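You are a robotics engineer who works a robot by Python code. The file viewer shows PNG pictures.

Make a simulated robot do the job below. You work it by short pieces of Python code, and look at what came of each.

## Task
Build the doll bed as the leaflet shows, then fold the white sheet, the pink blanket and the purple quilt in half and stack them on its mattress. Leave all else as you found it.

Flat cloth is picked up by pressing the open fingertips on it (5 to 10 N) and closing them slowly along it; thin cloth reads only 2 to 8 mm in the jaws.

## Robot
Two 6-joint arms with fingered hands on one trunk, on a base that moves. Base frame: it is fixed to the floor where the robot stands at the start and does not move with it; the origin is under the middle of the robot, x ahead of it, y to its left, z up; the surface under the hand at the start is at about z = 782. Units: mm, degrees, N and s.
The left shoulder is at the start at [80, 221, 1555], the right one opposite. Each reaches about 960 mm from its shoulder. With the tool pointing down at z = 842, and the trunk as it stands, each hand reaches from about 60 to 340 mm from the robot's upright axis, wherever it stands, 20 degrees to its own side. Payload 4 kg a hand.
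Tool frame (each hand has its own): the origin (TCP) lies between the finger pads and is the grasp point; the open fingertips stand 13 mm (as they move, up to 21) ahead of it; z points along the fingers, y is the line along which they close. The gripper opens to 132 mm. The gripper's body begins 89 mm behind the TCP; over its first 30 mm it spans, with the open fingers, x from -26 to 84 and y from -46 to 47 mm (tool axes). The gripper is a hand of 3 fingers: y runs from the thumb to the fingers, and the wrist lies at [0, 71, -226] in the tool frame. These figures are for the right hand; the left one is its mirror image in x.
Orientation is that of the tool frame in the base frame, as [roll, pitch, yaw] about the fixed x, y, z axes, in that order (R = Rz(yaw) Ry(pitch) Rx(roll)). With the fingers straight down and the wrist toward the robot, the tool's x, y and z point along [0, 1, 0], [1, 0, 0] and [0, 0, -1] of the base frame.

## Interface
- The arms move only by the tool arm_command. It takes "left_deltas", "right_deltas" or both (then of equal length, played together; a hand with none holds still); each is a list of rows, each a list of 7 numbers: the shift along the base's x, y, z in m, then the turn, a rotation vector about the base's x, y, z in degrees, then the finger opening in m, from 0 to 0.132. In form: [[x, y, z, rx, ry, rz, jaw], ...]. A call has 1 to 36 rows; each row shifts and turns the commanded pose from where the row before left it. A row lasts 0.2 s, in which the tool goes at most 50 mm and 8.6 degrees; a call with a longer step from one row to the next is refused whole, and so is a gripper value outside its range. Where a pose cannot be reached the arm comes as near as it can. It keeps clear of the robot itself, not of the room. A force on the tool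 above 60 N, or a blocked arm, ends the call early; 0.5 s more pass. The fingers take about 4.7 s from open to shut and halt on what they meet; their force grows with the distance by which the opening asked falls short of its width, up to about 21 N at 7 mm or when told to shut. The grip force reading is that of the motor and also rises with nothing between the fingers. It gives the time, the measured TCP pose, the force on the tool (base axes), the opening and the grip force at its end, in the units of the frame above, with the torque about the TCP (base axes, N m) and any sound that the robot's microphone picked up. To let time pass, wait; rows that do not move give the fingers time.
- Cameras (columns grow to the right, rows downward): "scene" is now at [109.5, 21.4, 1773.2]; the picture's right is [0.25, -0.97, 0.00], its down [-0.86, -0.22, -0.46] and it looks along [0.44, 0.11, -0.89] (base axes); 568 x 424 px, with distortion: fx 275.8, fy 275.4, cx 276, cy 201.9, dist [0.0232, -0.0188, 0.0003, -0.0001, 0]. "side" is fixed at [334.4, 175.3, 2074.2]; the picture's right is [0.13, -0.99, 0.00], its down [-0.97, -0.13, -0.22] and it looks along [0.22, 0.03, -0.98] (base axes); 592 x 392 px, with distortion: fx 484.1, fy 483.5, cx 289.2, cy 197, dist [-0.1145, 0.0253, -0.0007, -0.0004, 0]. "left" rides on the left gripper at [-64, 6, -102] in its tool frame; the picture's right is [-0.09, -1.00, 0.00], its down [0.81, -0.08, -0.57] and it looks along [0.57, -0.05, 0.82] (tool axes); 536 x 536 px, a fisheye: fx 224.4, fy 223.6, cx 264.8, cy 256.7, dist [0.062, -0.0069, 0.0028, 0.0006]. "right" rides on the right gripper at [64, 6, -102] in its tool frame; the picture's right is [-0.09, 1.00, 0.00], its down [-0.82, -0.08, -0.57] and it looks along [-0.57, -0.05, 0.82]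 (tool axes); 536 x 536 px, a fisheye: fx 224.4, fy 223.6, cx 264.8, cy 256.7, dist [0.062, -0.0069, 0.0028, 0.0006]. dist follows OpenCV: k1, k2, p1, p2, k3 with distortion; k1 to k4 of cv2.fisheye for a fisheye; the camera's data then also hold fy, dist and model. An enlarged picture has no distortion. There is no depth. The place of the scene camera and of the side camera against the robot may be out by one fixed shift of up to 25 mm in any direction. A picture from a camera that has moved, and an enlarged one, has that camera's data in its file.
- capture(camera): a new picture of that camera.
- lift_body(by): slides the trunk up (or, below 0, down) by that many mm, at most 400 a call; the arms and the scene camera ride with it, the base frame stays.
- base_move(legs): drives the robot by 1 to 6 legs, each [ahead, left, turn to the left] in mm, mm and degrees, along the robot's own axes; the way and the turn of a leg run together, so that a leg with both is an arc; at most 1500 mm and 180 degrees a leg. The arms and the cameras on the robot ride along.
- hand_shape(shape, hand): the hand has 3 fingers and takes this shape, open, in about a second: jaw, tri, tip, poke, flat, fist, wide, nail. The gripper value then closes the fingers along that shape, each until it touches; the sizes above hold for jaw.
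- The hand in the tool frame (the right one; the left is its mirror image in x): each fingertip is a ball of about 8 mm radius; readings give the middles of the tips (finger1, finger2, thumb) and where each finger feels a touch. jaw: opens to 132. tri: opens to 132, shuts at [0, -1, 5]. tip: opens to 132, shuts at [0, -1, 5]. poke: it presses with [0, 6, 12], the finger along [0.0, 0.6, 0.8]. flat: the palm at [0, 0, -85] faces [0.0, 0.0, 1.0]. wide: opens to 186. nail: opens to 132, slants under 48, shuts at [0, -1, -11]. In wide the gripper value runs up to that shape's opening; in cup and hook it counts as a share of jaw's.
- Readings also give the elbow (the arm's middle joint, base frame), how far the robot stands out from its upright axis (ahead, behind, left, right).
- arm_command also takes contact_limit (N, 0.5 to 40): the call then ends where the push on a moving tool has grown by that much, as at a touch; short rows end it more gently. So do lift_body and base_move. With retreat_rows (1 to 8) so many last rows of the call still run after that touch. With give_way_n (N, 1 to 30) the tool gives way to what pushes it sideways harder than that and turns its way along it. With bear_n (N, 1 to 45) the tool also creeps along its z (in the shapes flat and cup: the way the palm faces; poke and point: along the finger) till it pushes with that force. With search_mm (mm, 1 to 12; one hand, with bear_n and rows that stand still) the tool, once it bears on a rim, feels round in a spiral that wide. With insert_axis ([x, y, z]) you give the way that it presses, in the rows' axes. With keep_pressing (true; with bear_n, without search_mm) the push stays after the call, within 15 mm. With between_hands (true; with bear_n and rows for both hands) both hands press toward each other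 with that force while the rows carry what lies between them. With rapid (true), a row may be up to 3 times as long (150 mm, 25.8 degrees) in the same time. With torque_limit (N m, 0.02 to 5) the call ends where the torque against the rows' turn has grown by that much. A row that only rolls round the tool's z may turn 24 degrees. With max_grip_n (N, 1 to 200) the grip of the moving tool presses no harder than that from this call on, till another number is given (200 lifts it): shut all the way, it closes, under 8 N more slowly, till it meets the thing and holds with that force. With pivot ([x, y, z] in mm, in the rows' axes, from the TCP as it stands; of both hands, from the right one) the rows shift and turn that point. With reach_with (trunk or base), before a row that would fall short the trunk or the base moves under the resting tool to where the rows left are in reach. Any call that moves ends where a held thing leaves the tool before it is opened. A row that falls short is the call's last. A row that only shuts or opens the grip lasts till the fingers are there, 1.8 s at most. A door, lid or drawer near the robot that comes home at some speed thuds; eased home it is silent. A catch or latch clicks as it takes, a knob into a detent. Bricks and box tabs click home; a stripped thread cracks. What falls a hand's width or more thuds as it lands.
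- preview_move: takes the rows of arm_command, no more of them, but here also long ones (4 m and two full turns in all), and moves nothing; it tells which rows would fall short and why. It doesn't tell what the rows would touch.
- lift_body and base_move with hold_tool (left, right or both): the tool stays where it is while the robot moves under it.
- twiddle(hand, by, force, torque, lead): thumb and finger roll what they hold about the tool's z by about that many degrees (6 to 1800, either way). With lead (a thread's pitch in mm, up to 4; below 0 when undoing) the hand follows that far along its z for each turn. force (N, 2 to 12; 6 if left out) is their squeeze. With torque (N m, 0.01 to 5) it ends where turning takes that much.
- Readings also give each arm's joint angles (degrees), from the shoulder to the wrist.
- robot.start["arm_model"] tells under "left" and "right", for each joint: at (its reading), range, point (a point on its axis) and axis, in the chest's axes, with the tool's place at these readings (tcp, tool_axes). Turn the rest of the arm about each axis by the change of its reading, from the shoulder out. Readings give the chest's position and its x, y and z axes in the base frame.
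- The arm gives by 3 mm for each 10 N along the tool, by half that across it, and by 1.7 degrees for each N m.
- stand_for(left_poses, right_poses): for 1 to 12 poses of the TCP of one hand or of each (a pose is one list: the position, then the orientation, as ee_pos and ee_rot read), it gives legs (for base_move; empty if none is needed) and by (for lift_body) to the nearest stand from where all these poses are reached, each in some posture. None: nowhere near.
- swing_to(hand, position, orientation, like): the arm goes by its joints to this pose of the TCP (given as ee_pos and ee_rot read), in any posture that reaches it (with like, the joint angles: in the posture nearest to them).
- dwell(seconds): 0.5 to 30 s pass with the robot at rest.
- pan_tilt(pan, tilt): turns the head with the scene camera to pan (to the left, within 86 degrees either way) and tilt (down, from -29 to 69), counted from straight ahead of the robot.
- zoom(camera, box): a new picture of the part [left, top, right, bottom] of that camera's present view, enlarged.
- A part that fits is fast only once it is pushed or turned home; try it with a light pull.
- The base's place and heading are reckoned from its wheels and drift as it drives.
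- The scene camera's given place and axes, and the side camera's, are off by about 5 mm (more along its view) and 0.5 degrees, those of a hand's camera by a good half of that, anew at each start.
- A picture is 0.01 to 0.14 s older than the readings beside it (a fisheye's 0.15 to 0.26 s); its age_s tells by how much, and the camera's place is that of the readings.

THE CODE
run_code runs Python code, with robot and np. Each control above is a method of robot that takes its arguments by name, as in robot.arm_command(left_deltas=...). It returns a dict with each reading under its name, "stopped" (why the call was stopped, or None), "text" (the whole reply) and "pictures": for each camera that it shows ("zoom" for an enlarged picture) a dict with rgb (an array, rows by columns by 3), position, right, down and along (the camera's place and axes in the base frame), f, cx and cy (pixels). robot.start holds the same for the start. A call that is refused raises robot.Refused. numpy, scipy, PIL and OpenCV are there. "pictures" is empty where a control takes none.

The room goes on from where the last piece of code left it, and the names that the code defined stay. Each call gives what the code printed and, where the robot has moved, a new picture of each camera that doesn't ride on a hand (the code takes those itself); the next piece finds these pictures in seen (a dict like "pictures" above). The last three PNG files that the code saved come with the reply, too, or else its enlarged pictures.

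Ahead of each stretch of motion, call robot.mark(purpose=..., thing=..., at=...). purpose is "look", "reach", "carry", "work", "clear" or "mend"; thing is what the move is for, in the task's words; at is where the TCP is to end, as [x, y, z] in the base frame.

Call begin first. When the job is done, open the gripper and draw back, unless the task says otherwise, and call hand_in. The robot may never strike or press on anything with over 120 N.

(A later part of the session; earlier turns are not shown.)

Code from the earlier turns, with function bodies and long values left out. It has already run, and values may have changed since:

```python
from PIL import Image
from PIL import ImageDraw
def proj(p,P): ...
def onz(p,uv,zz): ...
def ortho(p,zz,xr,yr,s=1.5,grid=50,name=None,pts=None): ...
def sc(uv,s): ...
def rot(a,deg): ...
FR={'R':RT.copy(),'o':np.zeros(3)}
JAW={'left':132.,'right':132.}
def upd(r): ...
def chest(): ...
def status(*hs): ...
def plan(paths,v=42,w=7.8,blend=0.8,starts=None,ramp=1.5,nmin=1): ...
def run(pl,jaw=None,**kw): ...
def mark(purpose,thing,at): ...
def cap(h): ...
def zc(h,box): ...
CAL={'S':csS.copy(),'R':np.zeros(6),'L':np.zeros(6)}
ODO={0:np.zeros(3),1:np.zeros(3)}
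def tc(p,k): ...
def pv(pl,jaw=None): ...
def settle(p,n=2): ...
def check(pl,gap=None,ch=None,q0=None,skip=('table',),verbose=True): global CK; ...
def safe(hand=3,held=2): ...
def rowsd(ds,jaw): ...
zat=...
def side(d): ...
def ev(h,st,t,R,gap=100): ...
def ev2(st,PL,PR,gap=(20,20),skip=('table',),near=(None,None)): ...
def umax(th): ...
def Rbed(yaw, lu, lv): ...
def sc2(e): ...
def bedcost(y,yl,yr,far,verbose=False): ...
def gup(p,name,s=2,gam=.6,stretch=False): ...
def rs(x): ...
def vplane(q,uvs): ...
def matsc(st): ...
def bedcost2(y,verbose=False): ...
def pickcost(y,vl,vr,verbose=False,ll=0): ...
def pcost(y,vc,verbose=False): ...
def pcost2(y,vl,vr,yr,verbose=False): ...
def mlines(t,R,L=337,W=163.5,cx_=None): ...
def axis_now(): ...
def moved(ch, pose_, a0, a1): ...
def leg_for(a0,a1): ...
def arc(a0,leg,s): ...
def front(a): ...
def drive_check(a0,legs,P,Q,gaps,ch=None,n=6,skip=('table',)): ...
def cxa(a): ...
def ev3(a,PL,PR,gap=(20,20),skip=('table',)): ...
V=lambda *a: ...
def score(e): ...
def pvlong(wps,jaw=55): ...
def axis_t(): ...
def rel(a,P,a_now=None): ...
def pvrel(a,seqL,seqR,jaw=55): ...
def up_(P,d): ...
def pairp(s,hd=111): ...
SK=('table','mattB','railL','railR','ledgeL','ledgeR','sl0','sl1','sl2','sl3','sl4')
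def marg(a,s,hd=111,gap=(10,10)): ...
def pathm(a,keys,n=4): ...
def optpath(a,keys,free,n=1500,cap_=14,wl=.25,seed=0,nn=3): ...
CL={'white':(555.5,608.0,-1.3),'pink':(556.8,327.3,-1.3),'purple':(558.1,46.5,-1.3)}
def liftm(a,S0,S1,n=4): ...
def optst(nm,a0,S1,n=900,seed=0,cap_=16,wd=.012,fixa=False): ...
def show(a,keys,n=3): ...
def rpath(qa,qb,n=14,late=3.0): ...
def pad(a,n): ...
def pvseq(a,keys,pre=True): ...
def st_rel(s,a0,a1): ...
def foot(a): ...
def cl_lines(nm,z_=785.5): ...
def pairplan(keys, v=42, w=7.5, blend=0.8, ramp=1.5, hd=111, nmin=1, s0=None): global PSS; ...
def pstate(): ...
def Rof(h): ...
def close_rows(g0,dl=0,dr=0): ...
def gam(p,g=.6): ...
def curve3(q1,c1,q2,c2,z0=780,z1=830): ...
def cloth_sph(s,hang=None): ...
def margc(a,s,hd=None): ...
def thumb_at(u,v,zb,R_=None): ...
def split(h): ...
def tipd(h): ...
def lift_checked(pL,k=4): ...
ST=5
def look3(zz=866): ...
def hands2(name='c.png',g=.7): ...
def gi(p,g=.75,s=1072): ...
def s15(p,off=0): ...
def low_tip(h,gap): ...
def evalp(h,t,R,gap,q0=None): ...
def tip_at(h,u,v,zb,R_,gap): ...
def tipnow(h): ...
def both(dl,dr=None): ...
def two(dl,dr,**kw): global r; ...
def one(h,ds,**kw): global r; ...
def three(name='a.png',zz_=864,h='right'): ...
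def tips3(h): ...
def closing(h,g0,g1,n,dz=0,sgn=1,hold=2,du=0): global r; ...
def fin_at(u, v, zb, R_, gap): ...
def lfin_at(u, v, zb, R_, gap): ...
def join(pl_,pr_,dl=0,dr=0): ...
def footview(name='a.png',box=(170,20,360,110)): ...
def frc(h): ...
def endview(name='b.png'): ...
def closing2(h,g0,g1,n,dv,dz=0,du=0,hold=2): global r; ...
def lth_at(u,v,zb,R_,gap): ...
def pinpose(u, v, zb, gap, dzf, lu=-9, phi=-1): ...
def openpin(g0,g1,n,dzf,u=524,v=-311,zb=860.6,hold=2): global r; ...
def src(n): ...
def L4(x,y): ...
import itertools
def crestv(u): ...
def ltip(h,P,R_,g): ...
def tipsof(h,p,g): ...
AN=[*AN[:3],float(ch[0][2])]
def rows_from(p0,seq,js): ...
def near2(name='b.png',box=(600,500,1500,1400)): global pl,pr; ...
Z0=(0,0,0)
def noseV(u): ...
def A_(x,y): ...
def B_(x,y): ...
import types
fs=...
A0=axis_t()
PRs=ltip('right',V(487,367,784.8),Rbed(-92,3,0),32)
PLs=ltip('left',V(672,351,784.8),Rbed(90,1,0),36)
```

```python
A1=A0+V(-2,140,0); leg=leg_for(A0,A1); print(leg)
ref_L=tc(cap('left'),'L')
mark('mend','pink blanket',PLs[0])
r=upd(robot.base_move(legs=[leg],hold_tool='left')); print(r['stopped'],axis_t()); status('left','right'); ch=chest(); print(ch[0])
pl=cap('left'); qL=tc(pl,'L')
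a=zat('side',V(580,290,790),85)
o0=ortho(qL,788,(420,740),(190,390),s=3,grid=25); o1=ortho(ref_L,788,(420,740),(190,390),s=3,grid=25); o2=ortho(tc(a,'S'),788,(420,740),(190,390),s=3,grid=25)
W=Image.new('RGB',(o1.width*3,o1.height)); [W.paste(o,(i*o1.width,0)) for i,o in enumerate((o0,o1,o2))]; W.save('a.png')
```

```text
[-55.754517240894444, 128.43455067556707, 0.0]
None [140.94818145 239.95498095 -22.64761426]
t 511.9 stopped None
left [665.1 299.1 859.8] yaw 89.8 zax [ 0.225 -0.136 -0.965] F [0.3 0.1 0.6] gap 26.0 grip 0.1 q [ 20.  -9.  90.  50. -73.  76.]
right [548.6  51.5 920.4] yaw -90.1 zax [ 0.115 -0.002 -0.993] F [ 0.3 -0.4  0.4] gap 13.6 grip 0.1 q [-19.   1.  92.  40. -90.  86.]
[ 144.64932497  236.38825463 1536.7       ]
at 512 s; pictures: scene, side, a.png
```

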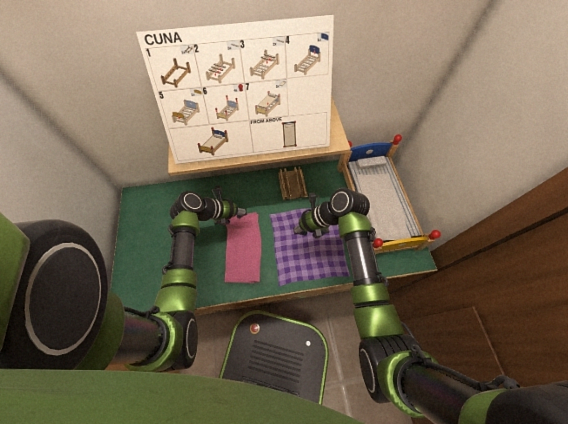

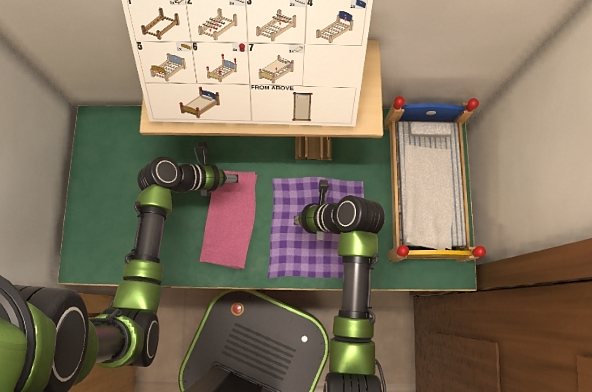

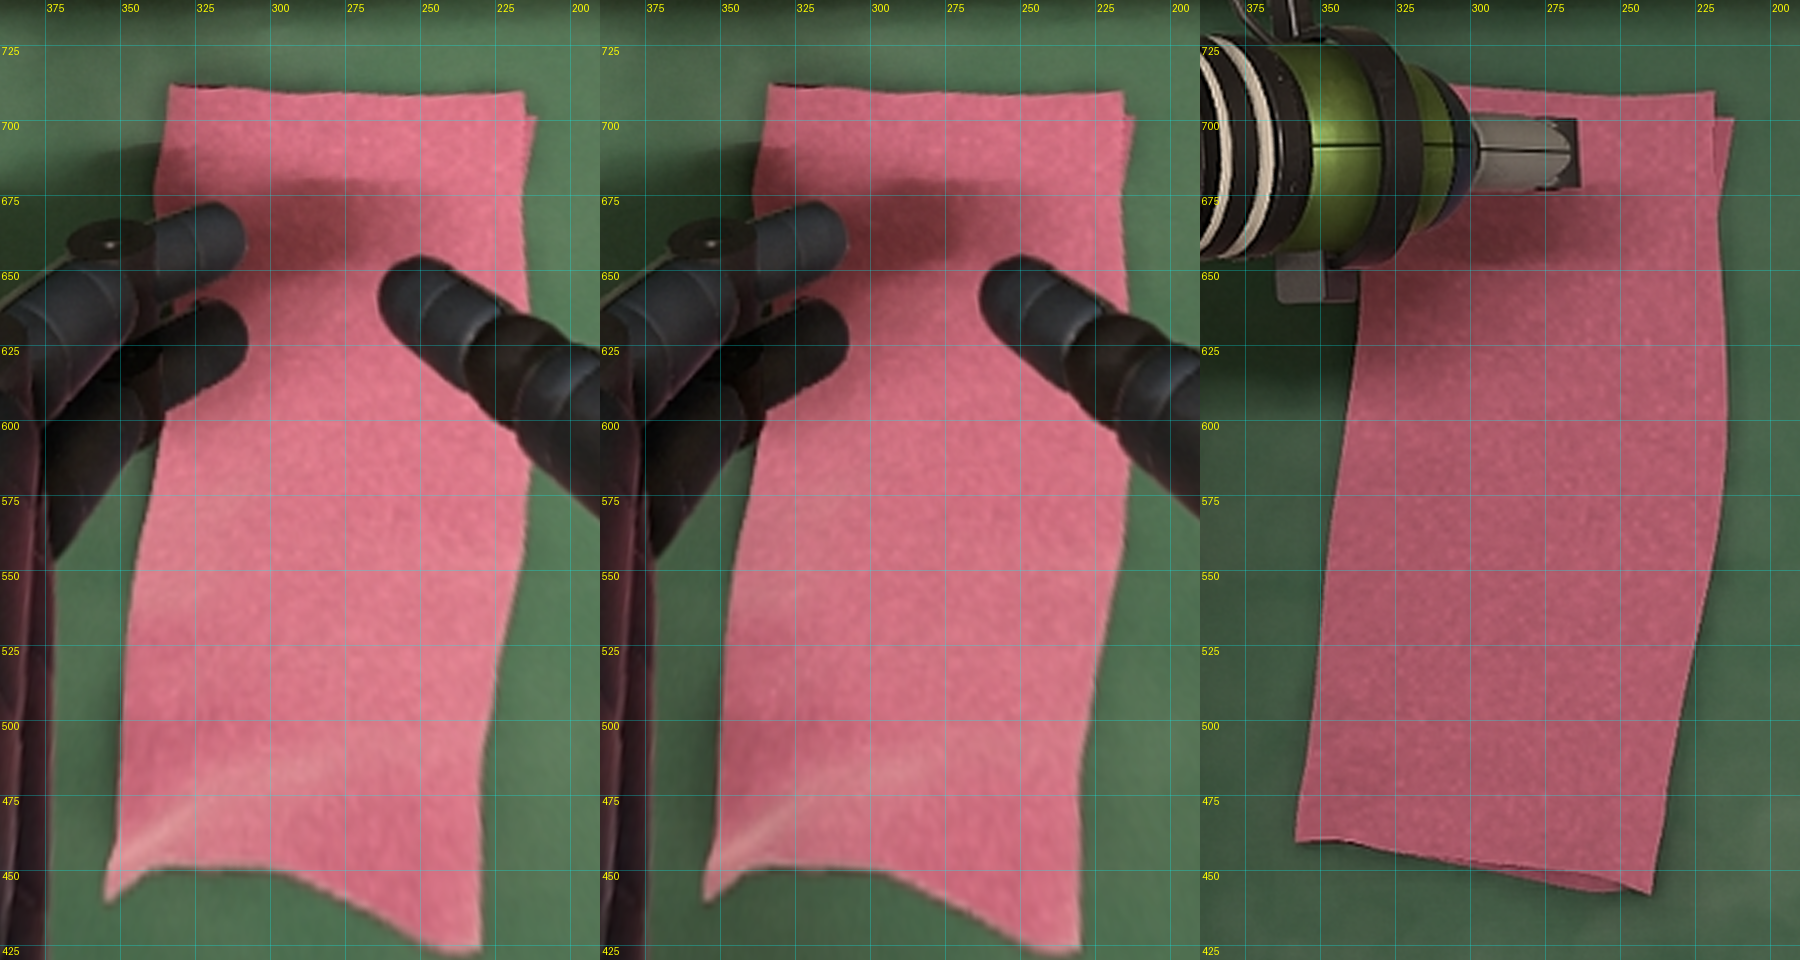

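```python
pr=cap('right'); qR=tc(pr,'R')
uvs=[proj(qR,V(u_,noseV(u_),795)) for u_ in (450,710)]; print(uvs)
cx_,cy_=np.mean(uvs,0); c=zc('right',[int(max(cx_-60,0)),int(cy_-100),int(max(cx_-60,0))+200,int(cy_+100)]); qc=tc(c,'R')
im=gi(c,.75,1400); s_=1400/c['rgb'].shape[1]; d=ImageDraw.Draw(im)
for zz,col in ((786,'white'),(794,'yellow'),(802,'cyan')):
    for u_ in range(460,711,10):
        uv=(proj(qc,V(u_,noseV(u_)-1.5,zz))+.5)*s_; d.ellipse([uv[0]-2,uv[1]-2,uv[0]+2,uv[1]+2],fill=col)
        if zz==802 and u_%50==0: d.text((uv[0]-30,uv[1]),str(u_),fill='cyan')
im.save('a.png')
```

```text
[array([ 82.81005101, 283.67978092]), array([ 36.55900231, 114.78618772])]
at 512 s; pictures: a.png
```

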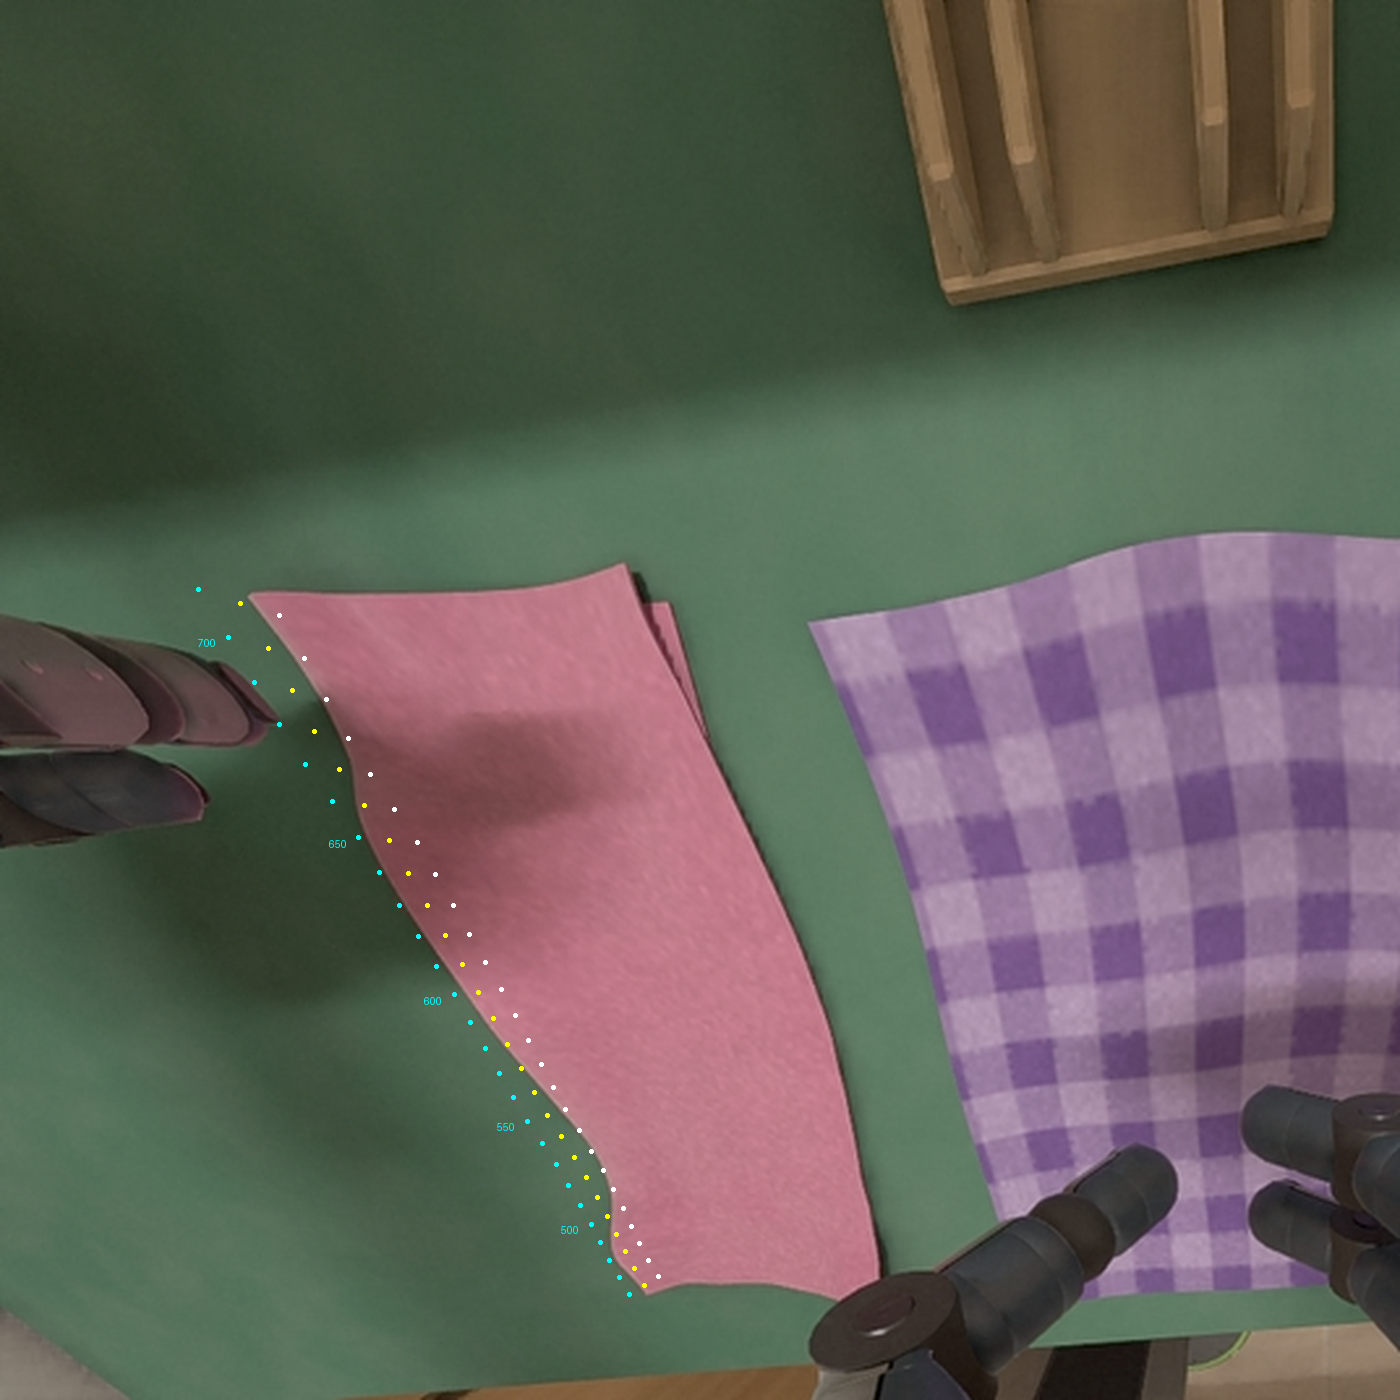

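```python
Rp=rot([0,0,1],-5); nP=Rp[:,1]
RL2=Rp@Rbed(90,0,1); RR2=Rp@Rbed(-90,1,1); g2=32
def rtip(h,P,R_,g):
    o=V(0,(g/2+8)*(-1 if h=='left' else 1),4.5); return (V(*P)+V(0,0,8)-R_@o,R_)
PinL=V(657,351,786.4)-48*nP; PinR=V(480,367,786.4)-48*nP
TL=rtip('left',PinL,RL2,g2); TR=rtip('right',PinR,RR2,g2)
print(tipsof('left',TL,g2),tipsof('right',TR,g2))
pl_=plan({'left':[(V(660,320,845),Rp@Rbed(90,5,4)),(TL[0]+V(0,0,22),RL2)]},v=10,w=3)
pr_=plan({'right':[(V(500,260,870),Rbed(-93,4,0)),(V(481,335,840),RR2),(TR[0]+V(0,0,22),RR2)]},v=42,w=5)
PA=join(pl_,pr_,0,0); check(PA,32,skip=SK); print(safe(),len(pl_['left']),len(pr_['right']))
if safe() and pv(PA,{'left':g2,'right':g2}):
    mark('mend','pink blanket',TR[0]); r=run(settle(PA,1),jaw={'left':g2,'right':g2}); status('left','right'); print(tips3('left'),tips3('right'))
    pl,pr=hands2('a.png'); qL=tc(pl,'L'); qR=tc(pr,'R')
    W=Image.new('RGB',(1600,800))
    for i,(p_,q,h,T_) in enumerate(((pl,qL,'left',TL),(pr,qR,'right',TR))):
        im=gi(p_,.75,2144); d=ImageDraw.Draw(im)
        for X in tipsof(h,T_,g2):
            uv=(np.array(proj(q,V(*X)))+.5)*4; d.ellipse([uv[0]-6,uv[1]-6,uv[0]+6,uv[1]+6],fill=(0,0,255))
        W.paste(im.crop((600,500,1500,1400)).resize((800,800)),(800*i,0))
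    W.save('b.png')
```

```text
[[645.0, 352.0, 785.1], [669.0, 349.9, 785.1], [652.8, 302.7, 786.9]] [[487.8, 318.1, 786.1], [463.9, 320.2, 785.7], [480.0, 367.5, 786.1]]
left 10 rows; joint margin (18, 0, 1) arm (23.0, 'shelf13', 4) hand (57.5, 'shelf8', 3) held (999,) dq 3 q end [ 21.   0.  76.  41. -82.  78.]
right 10 rows; joint margin (26, 1, 1) arm (130.6, 'shelf13', 0) hand (112.3, 'shelf6', 0) held (999,) dq 7 q end [-62.  13.  61.  35. -50. 116.]
  arm to arm (35, 9, 7, 12)
True 8 10
["left joints allow a turn about the tool's z of: [150.0, -70.0]", "right joints allow a turn about the tool's z of: [30.0, -70.0]", 'stops so far: 1']
t 514.4 stopped None
left [655.1 327.7 820.2] yaw 85.2 zax [ 0.    -0.018 -1.   ] F [ 0.3 -0.3  0.1] gap 31.6 grip 0.0 q [ 21.  -0.  77.  41. -82.  78.]
right [477.8 344.  820.9] yaw -94.8 zax [ 0.017 -0.022 -1.   ] F [-0.1 -0.2  0.1] gap 31.3 grip 0.1 q [-62.  12.  62.  35. -50. 117.]
[[669.6, 350.4, 806.5], [645.5, 352.8, 806.4], [652.6, 302.8, 808.8]] [[488.3, 318.0, 808.6], [464.8, 320.7, 808.8], [479.6, 369.0, 808.8]]
at 514 s; pictures: scene, side, a.png, b.png
```

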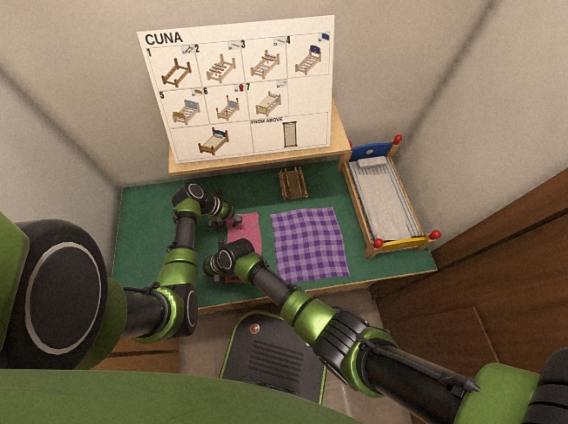

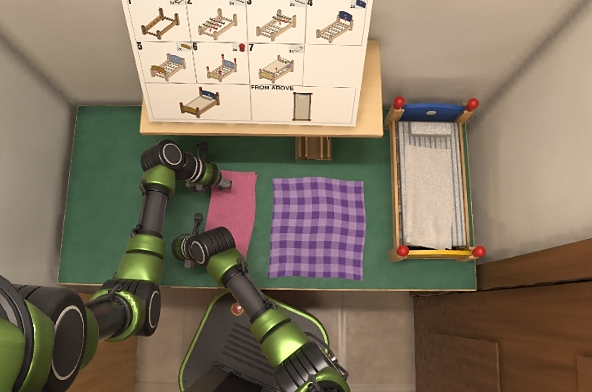

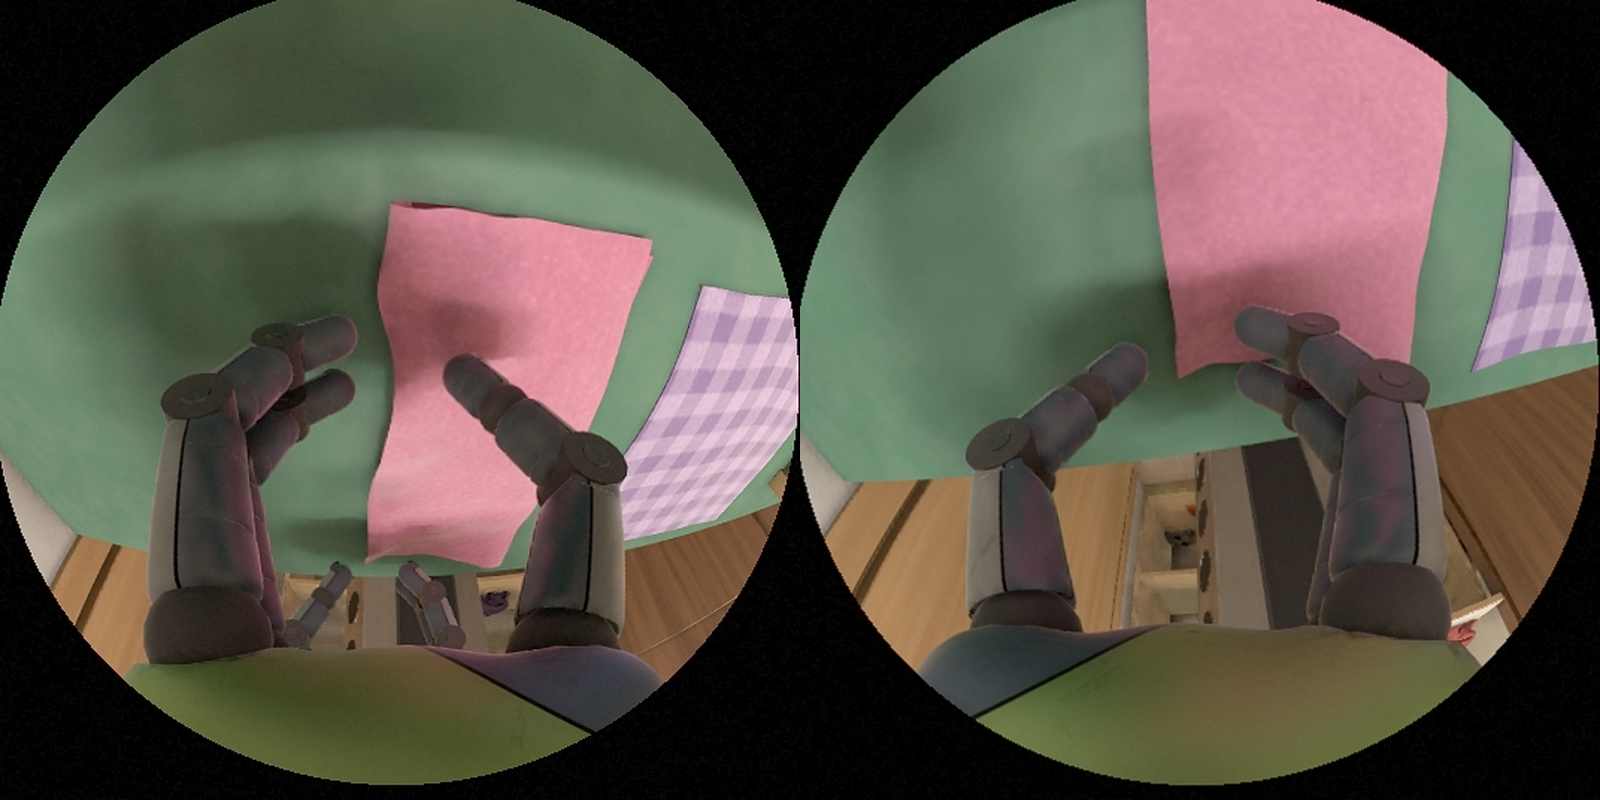

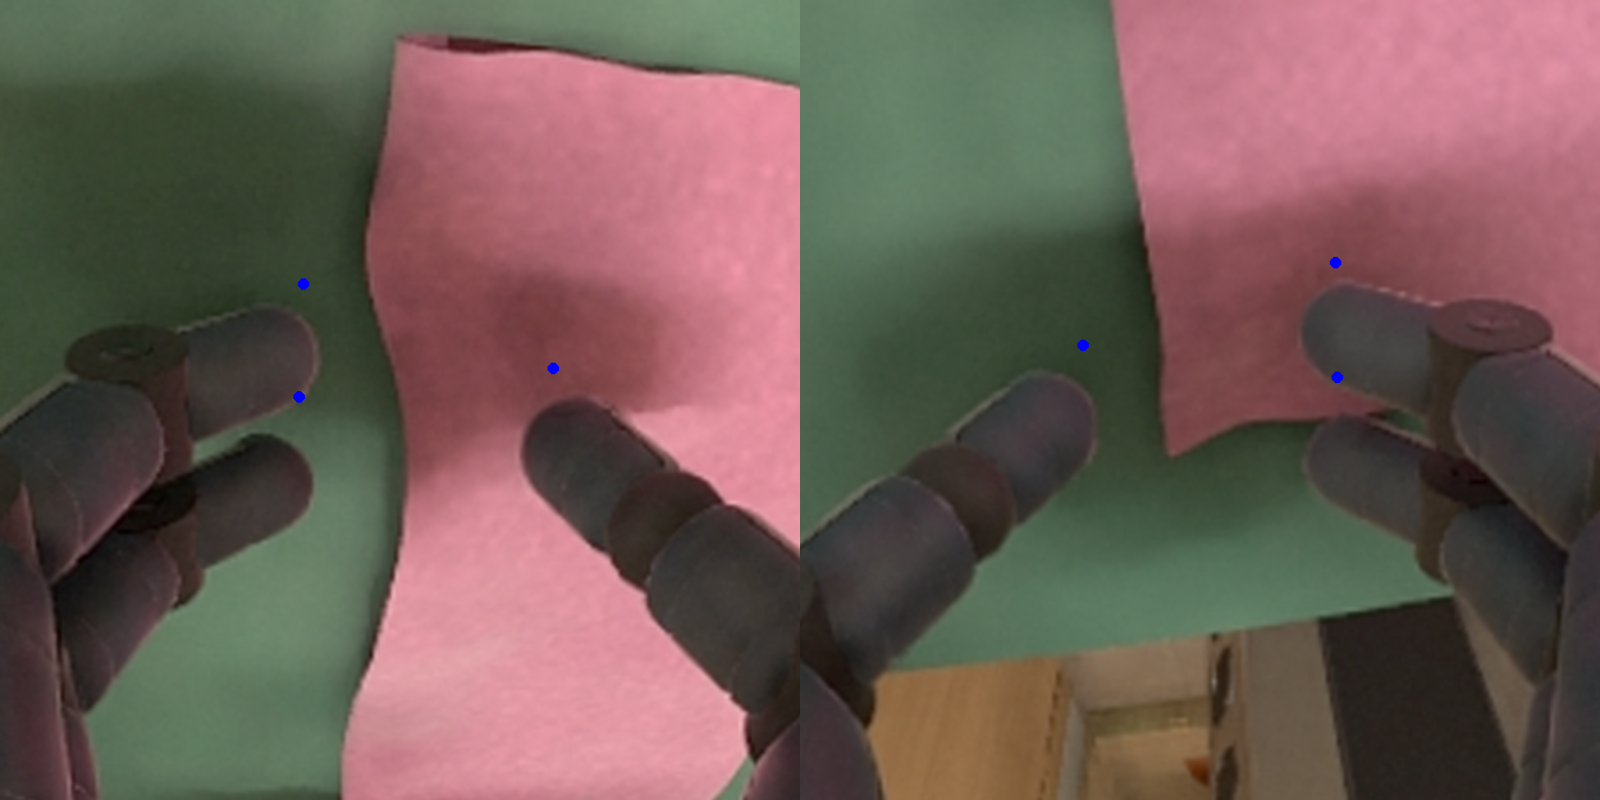

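```python
def C8(x,y): return sc((600+x*900/800,500+y*900/800),4)
print([onz(qR,C8(*p_),zz).round(1).tolist() for p_,zz in (((348,260),793),((361,335),798),((364,400),799),((370,455),797))])
print([onz(qL,C8(*p_),zz).round(1).tolist() for p_,zz in (((368,240),787),((377,300),792),((400,385),798),((407,470),799))])
PinR=PinR+V(4,-3.5,0); PinL=PinL+V(0,-1.5,0); TL=rtip('left',PinL,RL2,g2); TR=rtip('right',PinR,RR2,g2)
p=plan({'left':[(TL[0]+V(0,0,7),RL2),TL],'right':[(TR[0]+V(0,0,7),RR2),TR]},v=8)
mark('mend','pink blanket',TR[0]); r=run(settle(p,2)); status('left','right'); print(tips3('left'),tips3('right')); frc('left'); frc('right')
near2()
```

```text
[[496.5, 350.8, 793.0], [484.3, 350.8, 798.0], [472.0, 352.8, 799.0], [458.9, 354.5, 797.0]]
[[678.0, 337.9, 787.0], [668.6, 336.2, 792.0], [654.8, 332.1, 798.0], [637.1, 330.6, 799.0]]
["left joints allow a turn about the tool's z of: [170.0, -70.0]", "right joints allow a turn about the tool's z of: [30.0, -60.0]", 'stops so far: 1']
t 515.9 stopped None
left [654.7 325.7 798.7] yaw 85.2 zax [ 0.    -0.018 -1.   ] F [ 0.2 -0.  -0.3] gap 31.6 grip 0.1 q [ 21.   1.  72.  42. -79.  76.]
right [482.1 339.9 798.6] yaw -95.3 zax [ 0.016 -0.015 -1.   ] F [-0.4 -0.6  1.1] gap 31.3 grip 0.1 q [-61.  14.  56.  38. -46. 112.]
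[[669.2, 348.5, 785.0], [645.1, 350.8, 784.9], [652.2, 300.9, 787.3]] [[492.4, 313.8, 786.1], [468.9, 316.7, 786.3], [484.2, 364.9, 786.6]]
['left_mean force: [0.27, 0.13, -0.2]', 'left_ft_torque: [-0.01, 0.03, 0.01]']
['right_mean force: [-0.33, -0.34, 0.82]', 'right_ft_torque: [0.02, -0.03, 0.01]']
at 516 s; pictures: scene, side, a.png, b.png
```

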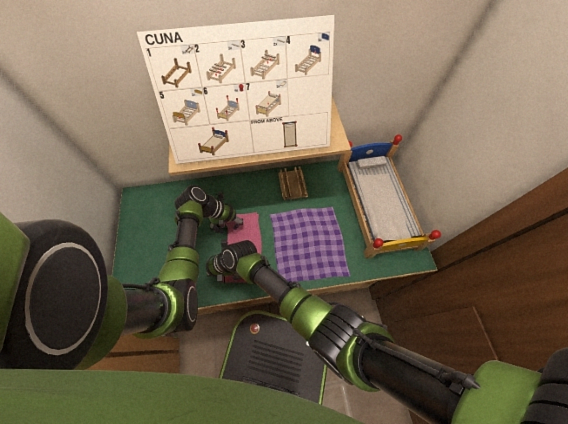

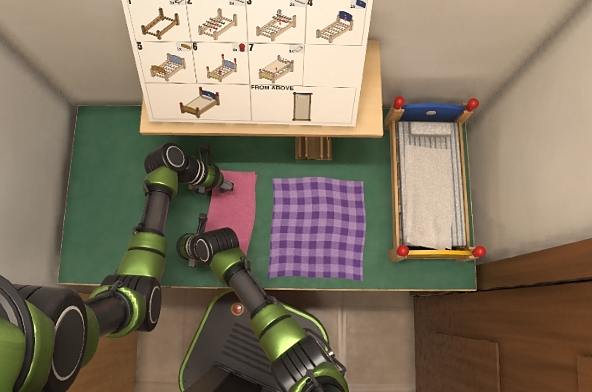

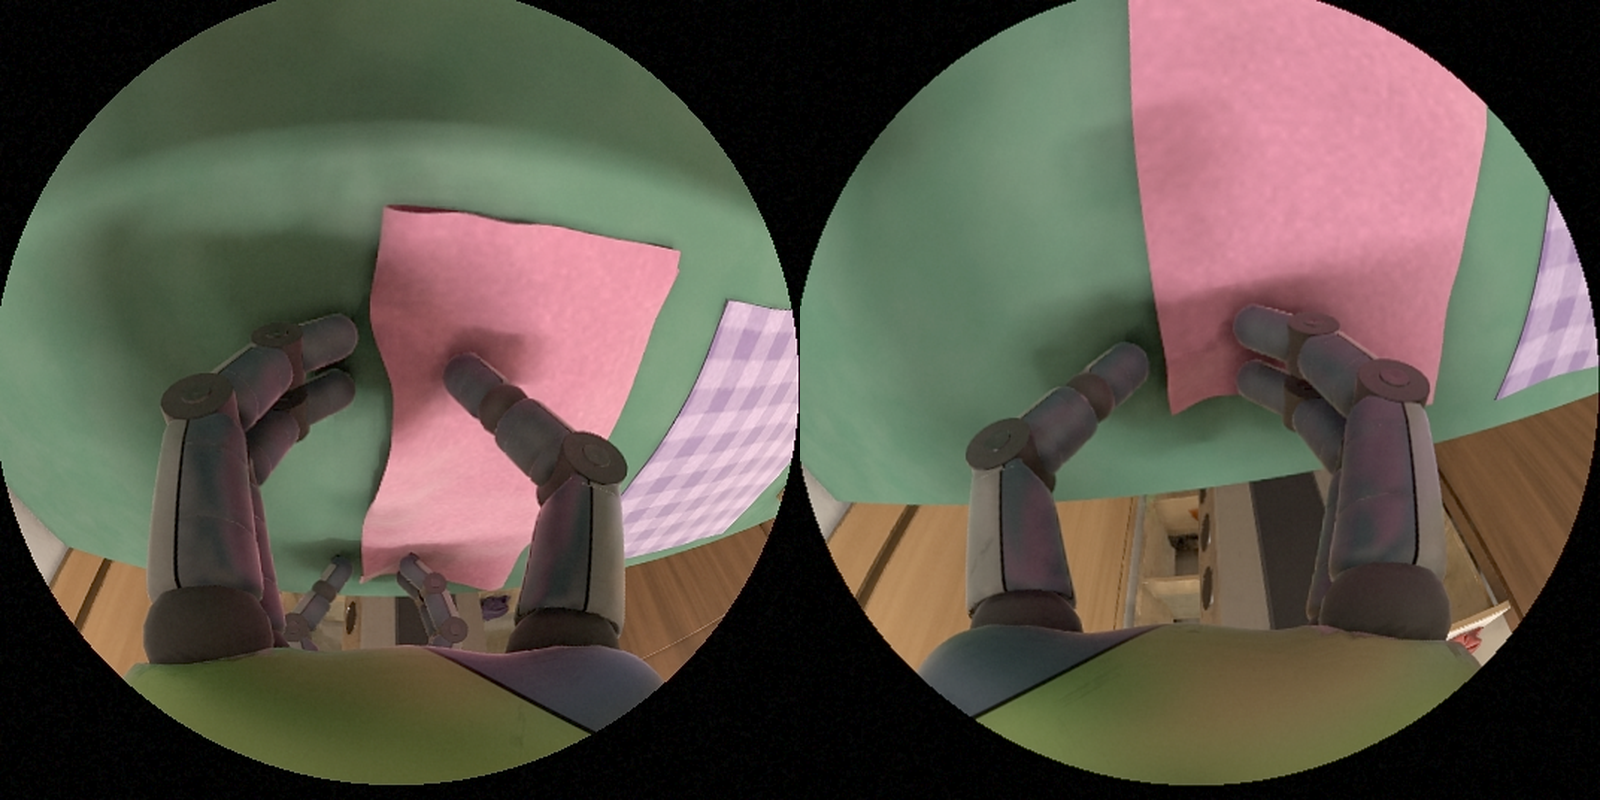

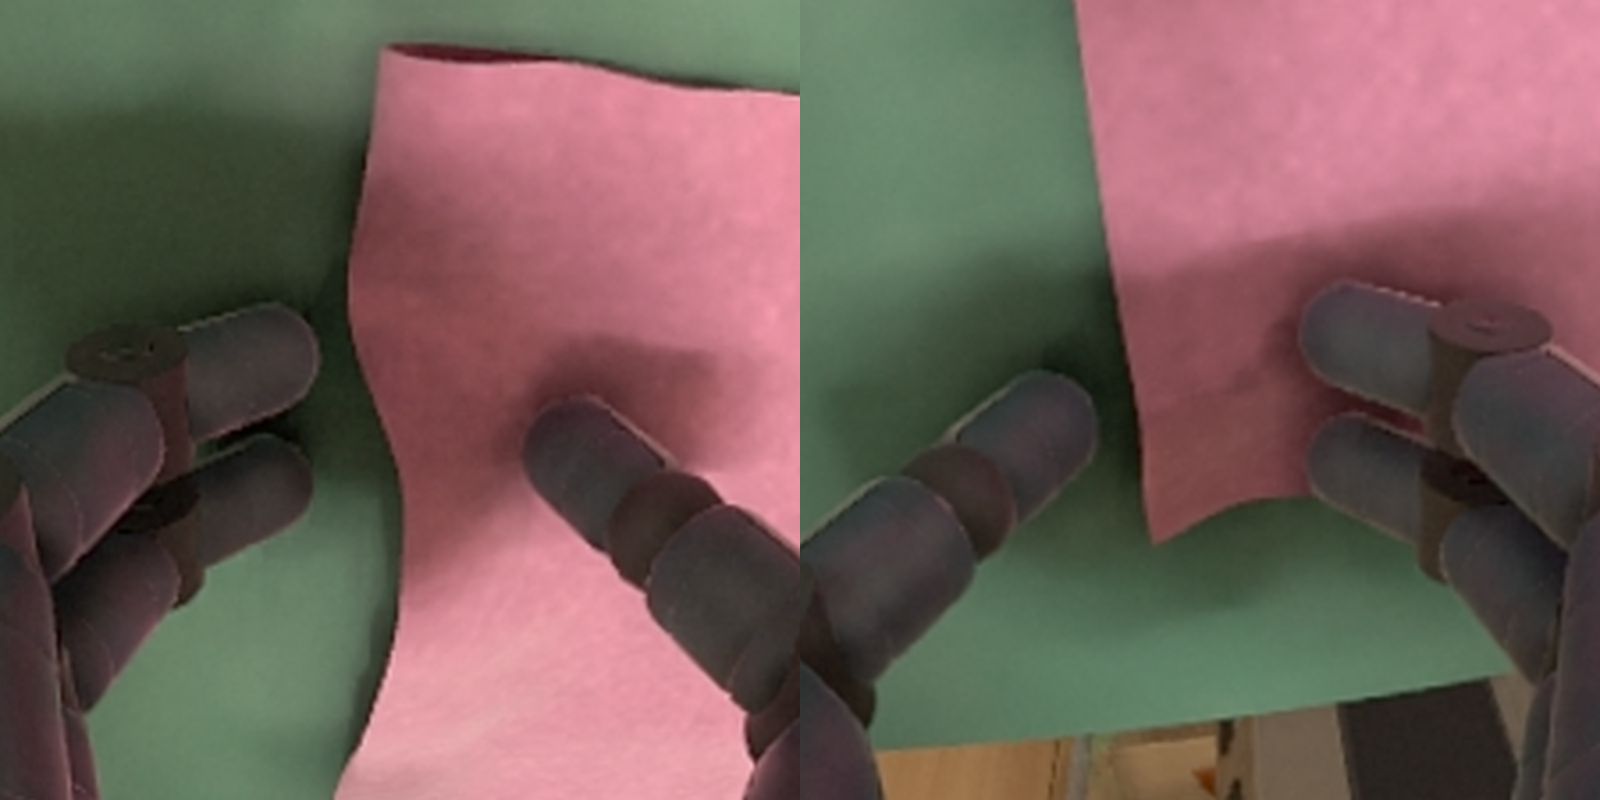

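```python
RL3=Rp@Rbed(90,0,-1.2)
PL_=PinL+V(0,0,-2.0); PR_=PinR+V(0,0,-1.3)
gs=[32,32,28,24,20,16,16]
p={'left':[rtip('left',PL_,RL3,g) for g in gs],'right':[rtip('right',PR_,RR2,g) for g in gs]}
r=upd(robot.arm_command(left_deltas=rows_from(TL,p['left'],gs),right_deltas=rows_from(TR,p['right'],gs))); JAW['left']=JAW['right']=16; TL,TR=p['left'][-1],p['right'][-1]
status('left','right'); print(tips3('left'),tips3('right')); frc('left'); frc('right')
near2()
```

```text
t 517.9 stopped None
left [653.8 317.7 797.9] yaw 85.1 zax [-0.004  0.018 -1.   ] F [0.1 0.2 0.6] gap 11.2 grip 3.2 q [ 18.   1.  72.  40. -77.  79.]
right [481.  332.1 797. ] yaw -95.3 zax [ 0.016 -0.014 -1.   ] F [ 0.2 -0.1  0.1] gap 12.1 grip 3.4 q [-60.  13.  57.  38. -47. 111.]
[[666.4, 324.5, 786.4], [642.5, 327.0, 786.9], [652.9, 311.3, 789.4]] [[491.6, 321.9, 786.7], [467.7, 325.0, 787.0], [480.8, 339.2, 788.0]]
['left_ft_torque: [-0.01, 0.03, -0.01]']
['right_ft_torque: [0.03, 0.0, 0.0]']
at 518 s; pictures: scene, side, a.png, b.png
```

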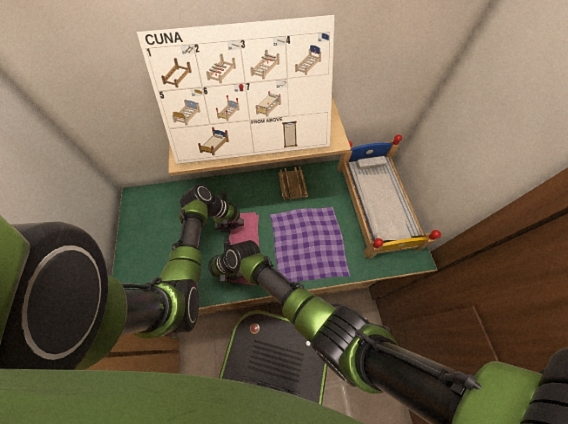

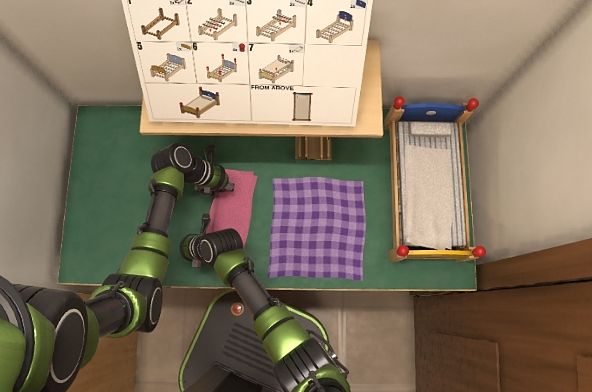

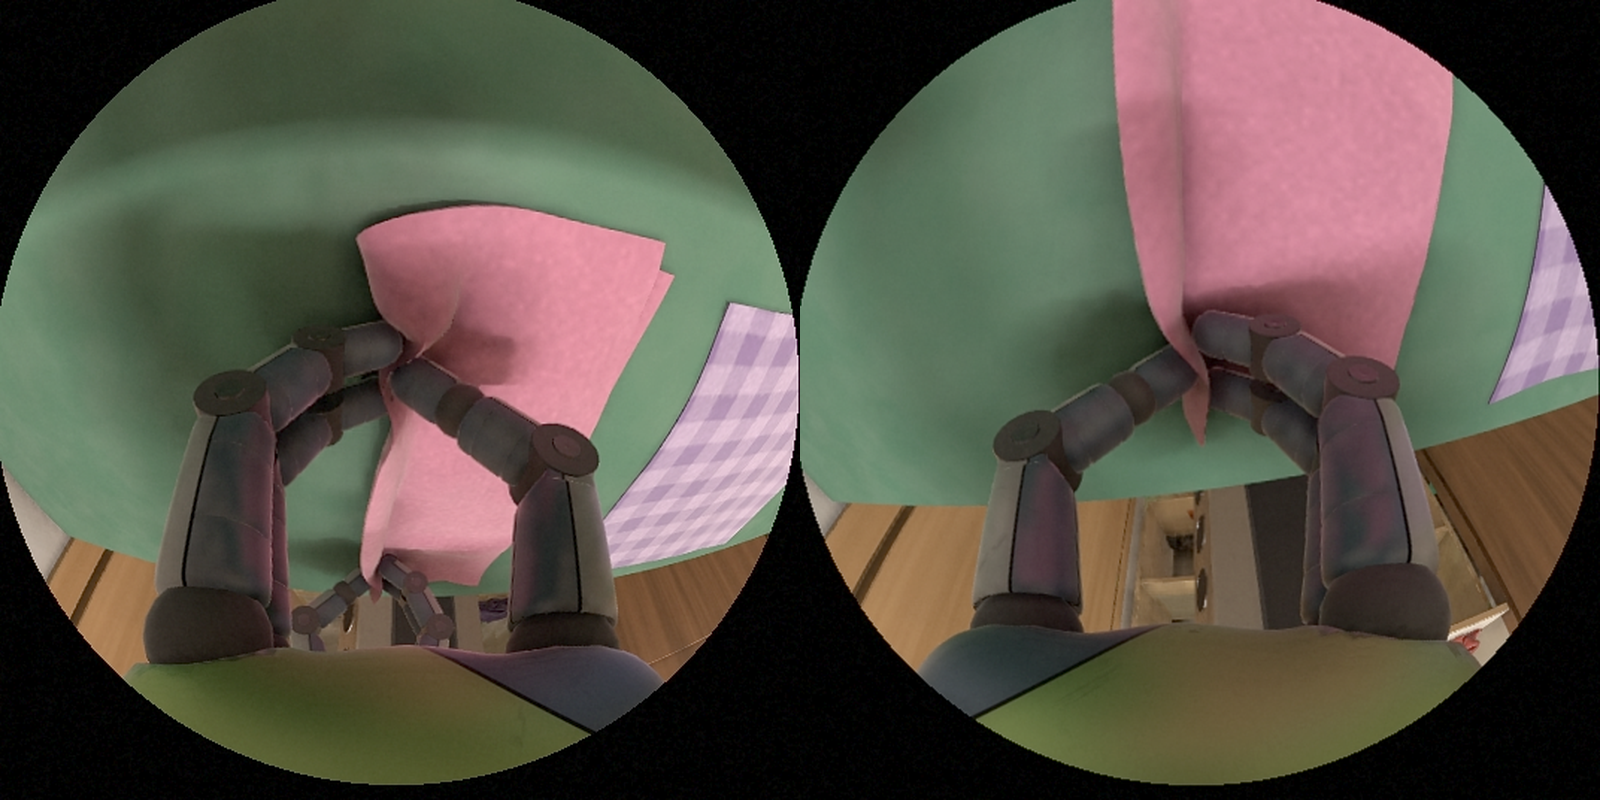

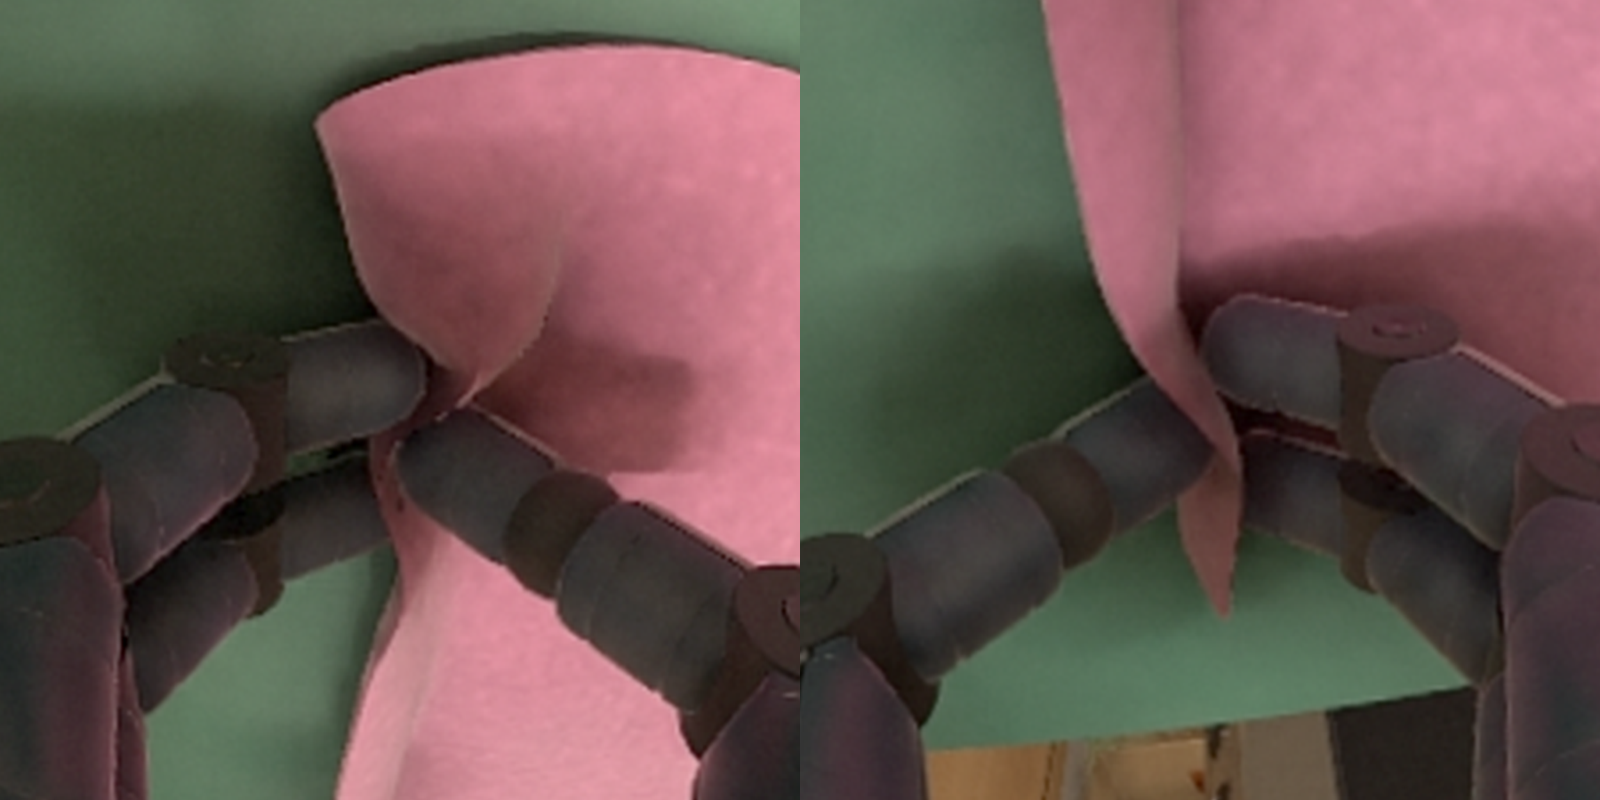

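```python
r=upd(robot.arm_command(left_deltas=rowsd([Z0]*3,0),right_deltas=rowsd([Z0]*3,0))); JAW['left']=JAW['right']=0
status('left','right'); print(tips3('left'),tips3('right')); print(tipd('left'),tipd('right')); frc('left'); frc('right')
near2(); c=zc('left',[215,180,335,300]); c2=zc('right',[215,180,335,300])
W=Image.new('RGB',(1600,800)); W.paste(gi(c,.6,800),(0,0)); W.paste(gi(c2,.6,800),(800,0)); W.save('c.png')
```

```text
t 519.9 stopped None
left [653.7 317.6 797.6] yaw 85.1 zax [-0.006  0.016 -1.   ] F [-0.7  0.7  0.8] gap 6.5 grip 21.0 q [ 18.   1.  72.  40. -77.  79.]
right [481.3 331.9 797.2] yaw -95.3 zax [ 0.016 -0.015 -1.   ] F [ 0.8 -0.9  0.8] gap 8.1 grip 20.5 q [-60.  13.  57.  38. -47. 111.]
[[666.2, 322.3, 786.5], [642.1, 325.2, 786.6], [653.3, 312.2, 788.6]] [[492.3, 324.2, 786.2], [468.4, 325.0, 786.3], [482.6, 336.6, 789.6]]
([[-12.1, 5.7, 3.1], [12.1, 6.6, 3.2], [-0.1, -5.4, 0.9]], array([16.5, 17.3])) ([[11.6, 6.6, 3.3], [-12.3, 8.0, 2.8], [0.8, -4.8, -0.5]], array([16.2, 18.6]))
['left_mean force: [-0.21, 0.42, 0.47]', 'left_ft_torque: [-0.1, 0.06, -0.01]']
['right_mean force: [0.57, -0.3, 0.96]', 'right_ft_torque: [0.03, -0.08, -0.01]']
at 520 s; pictures: scene, side, a.png, b.png, c.png
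```

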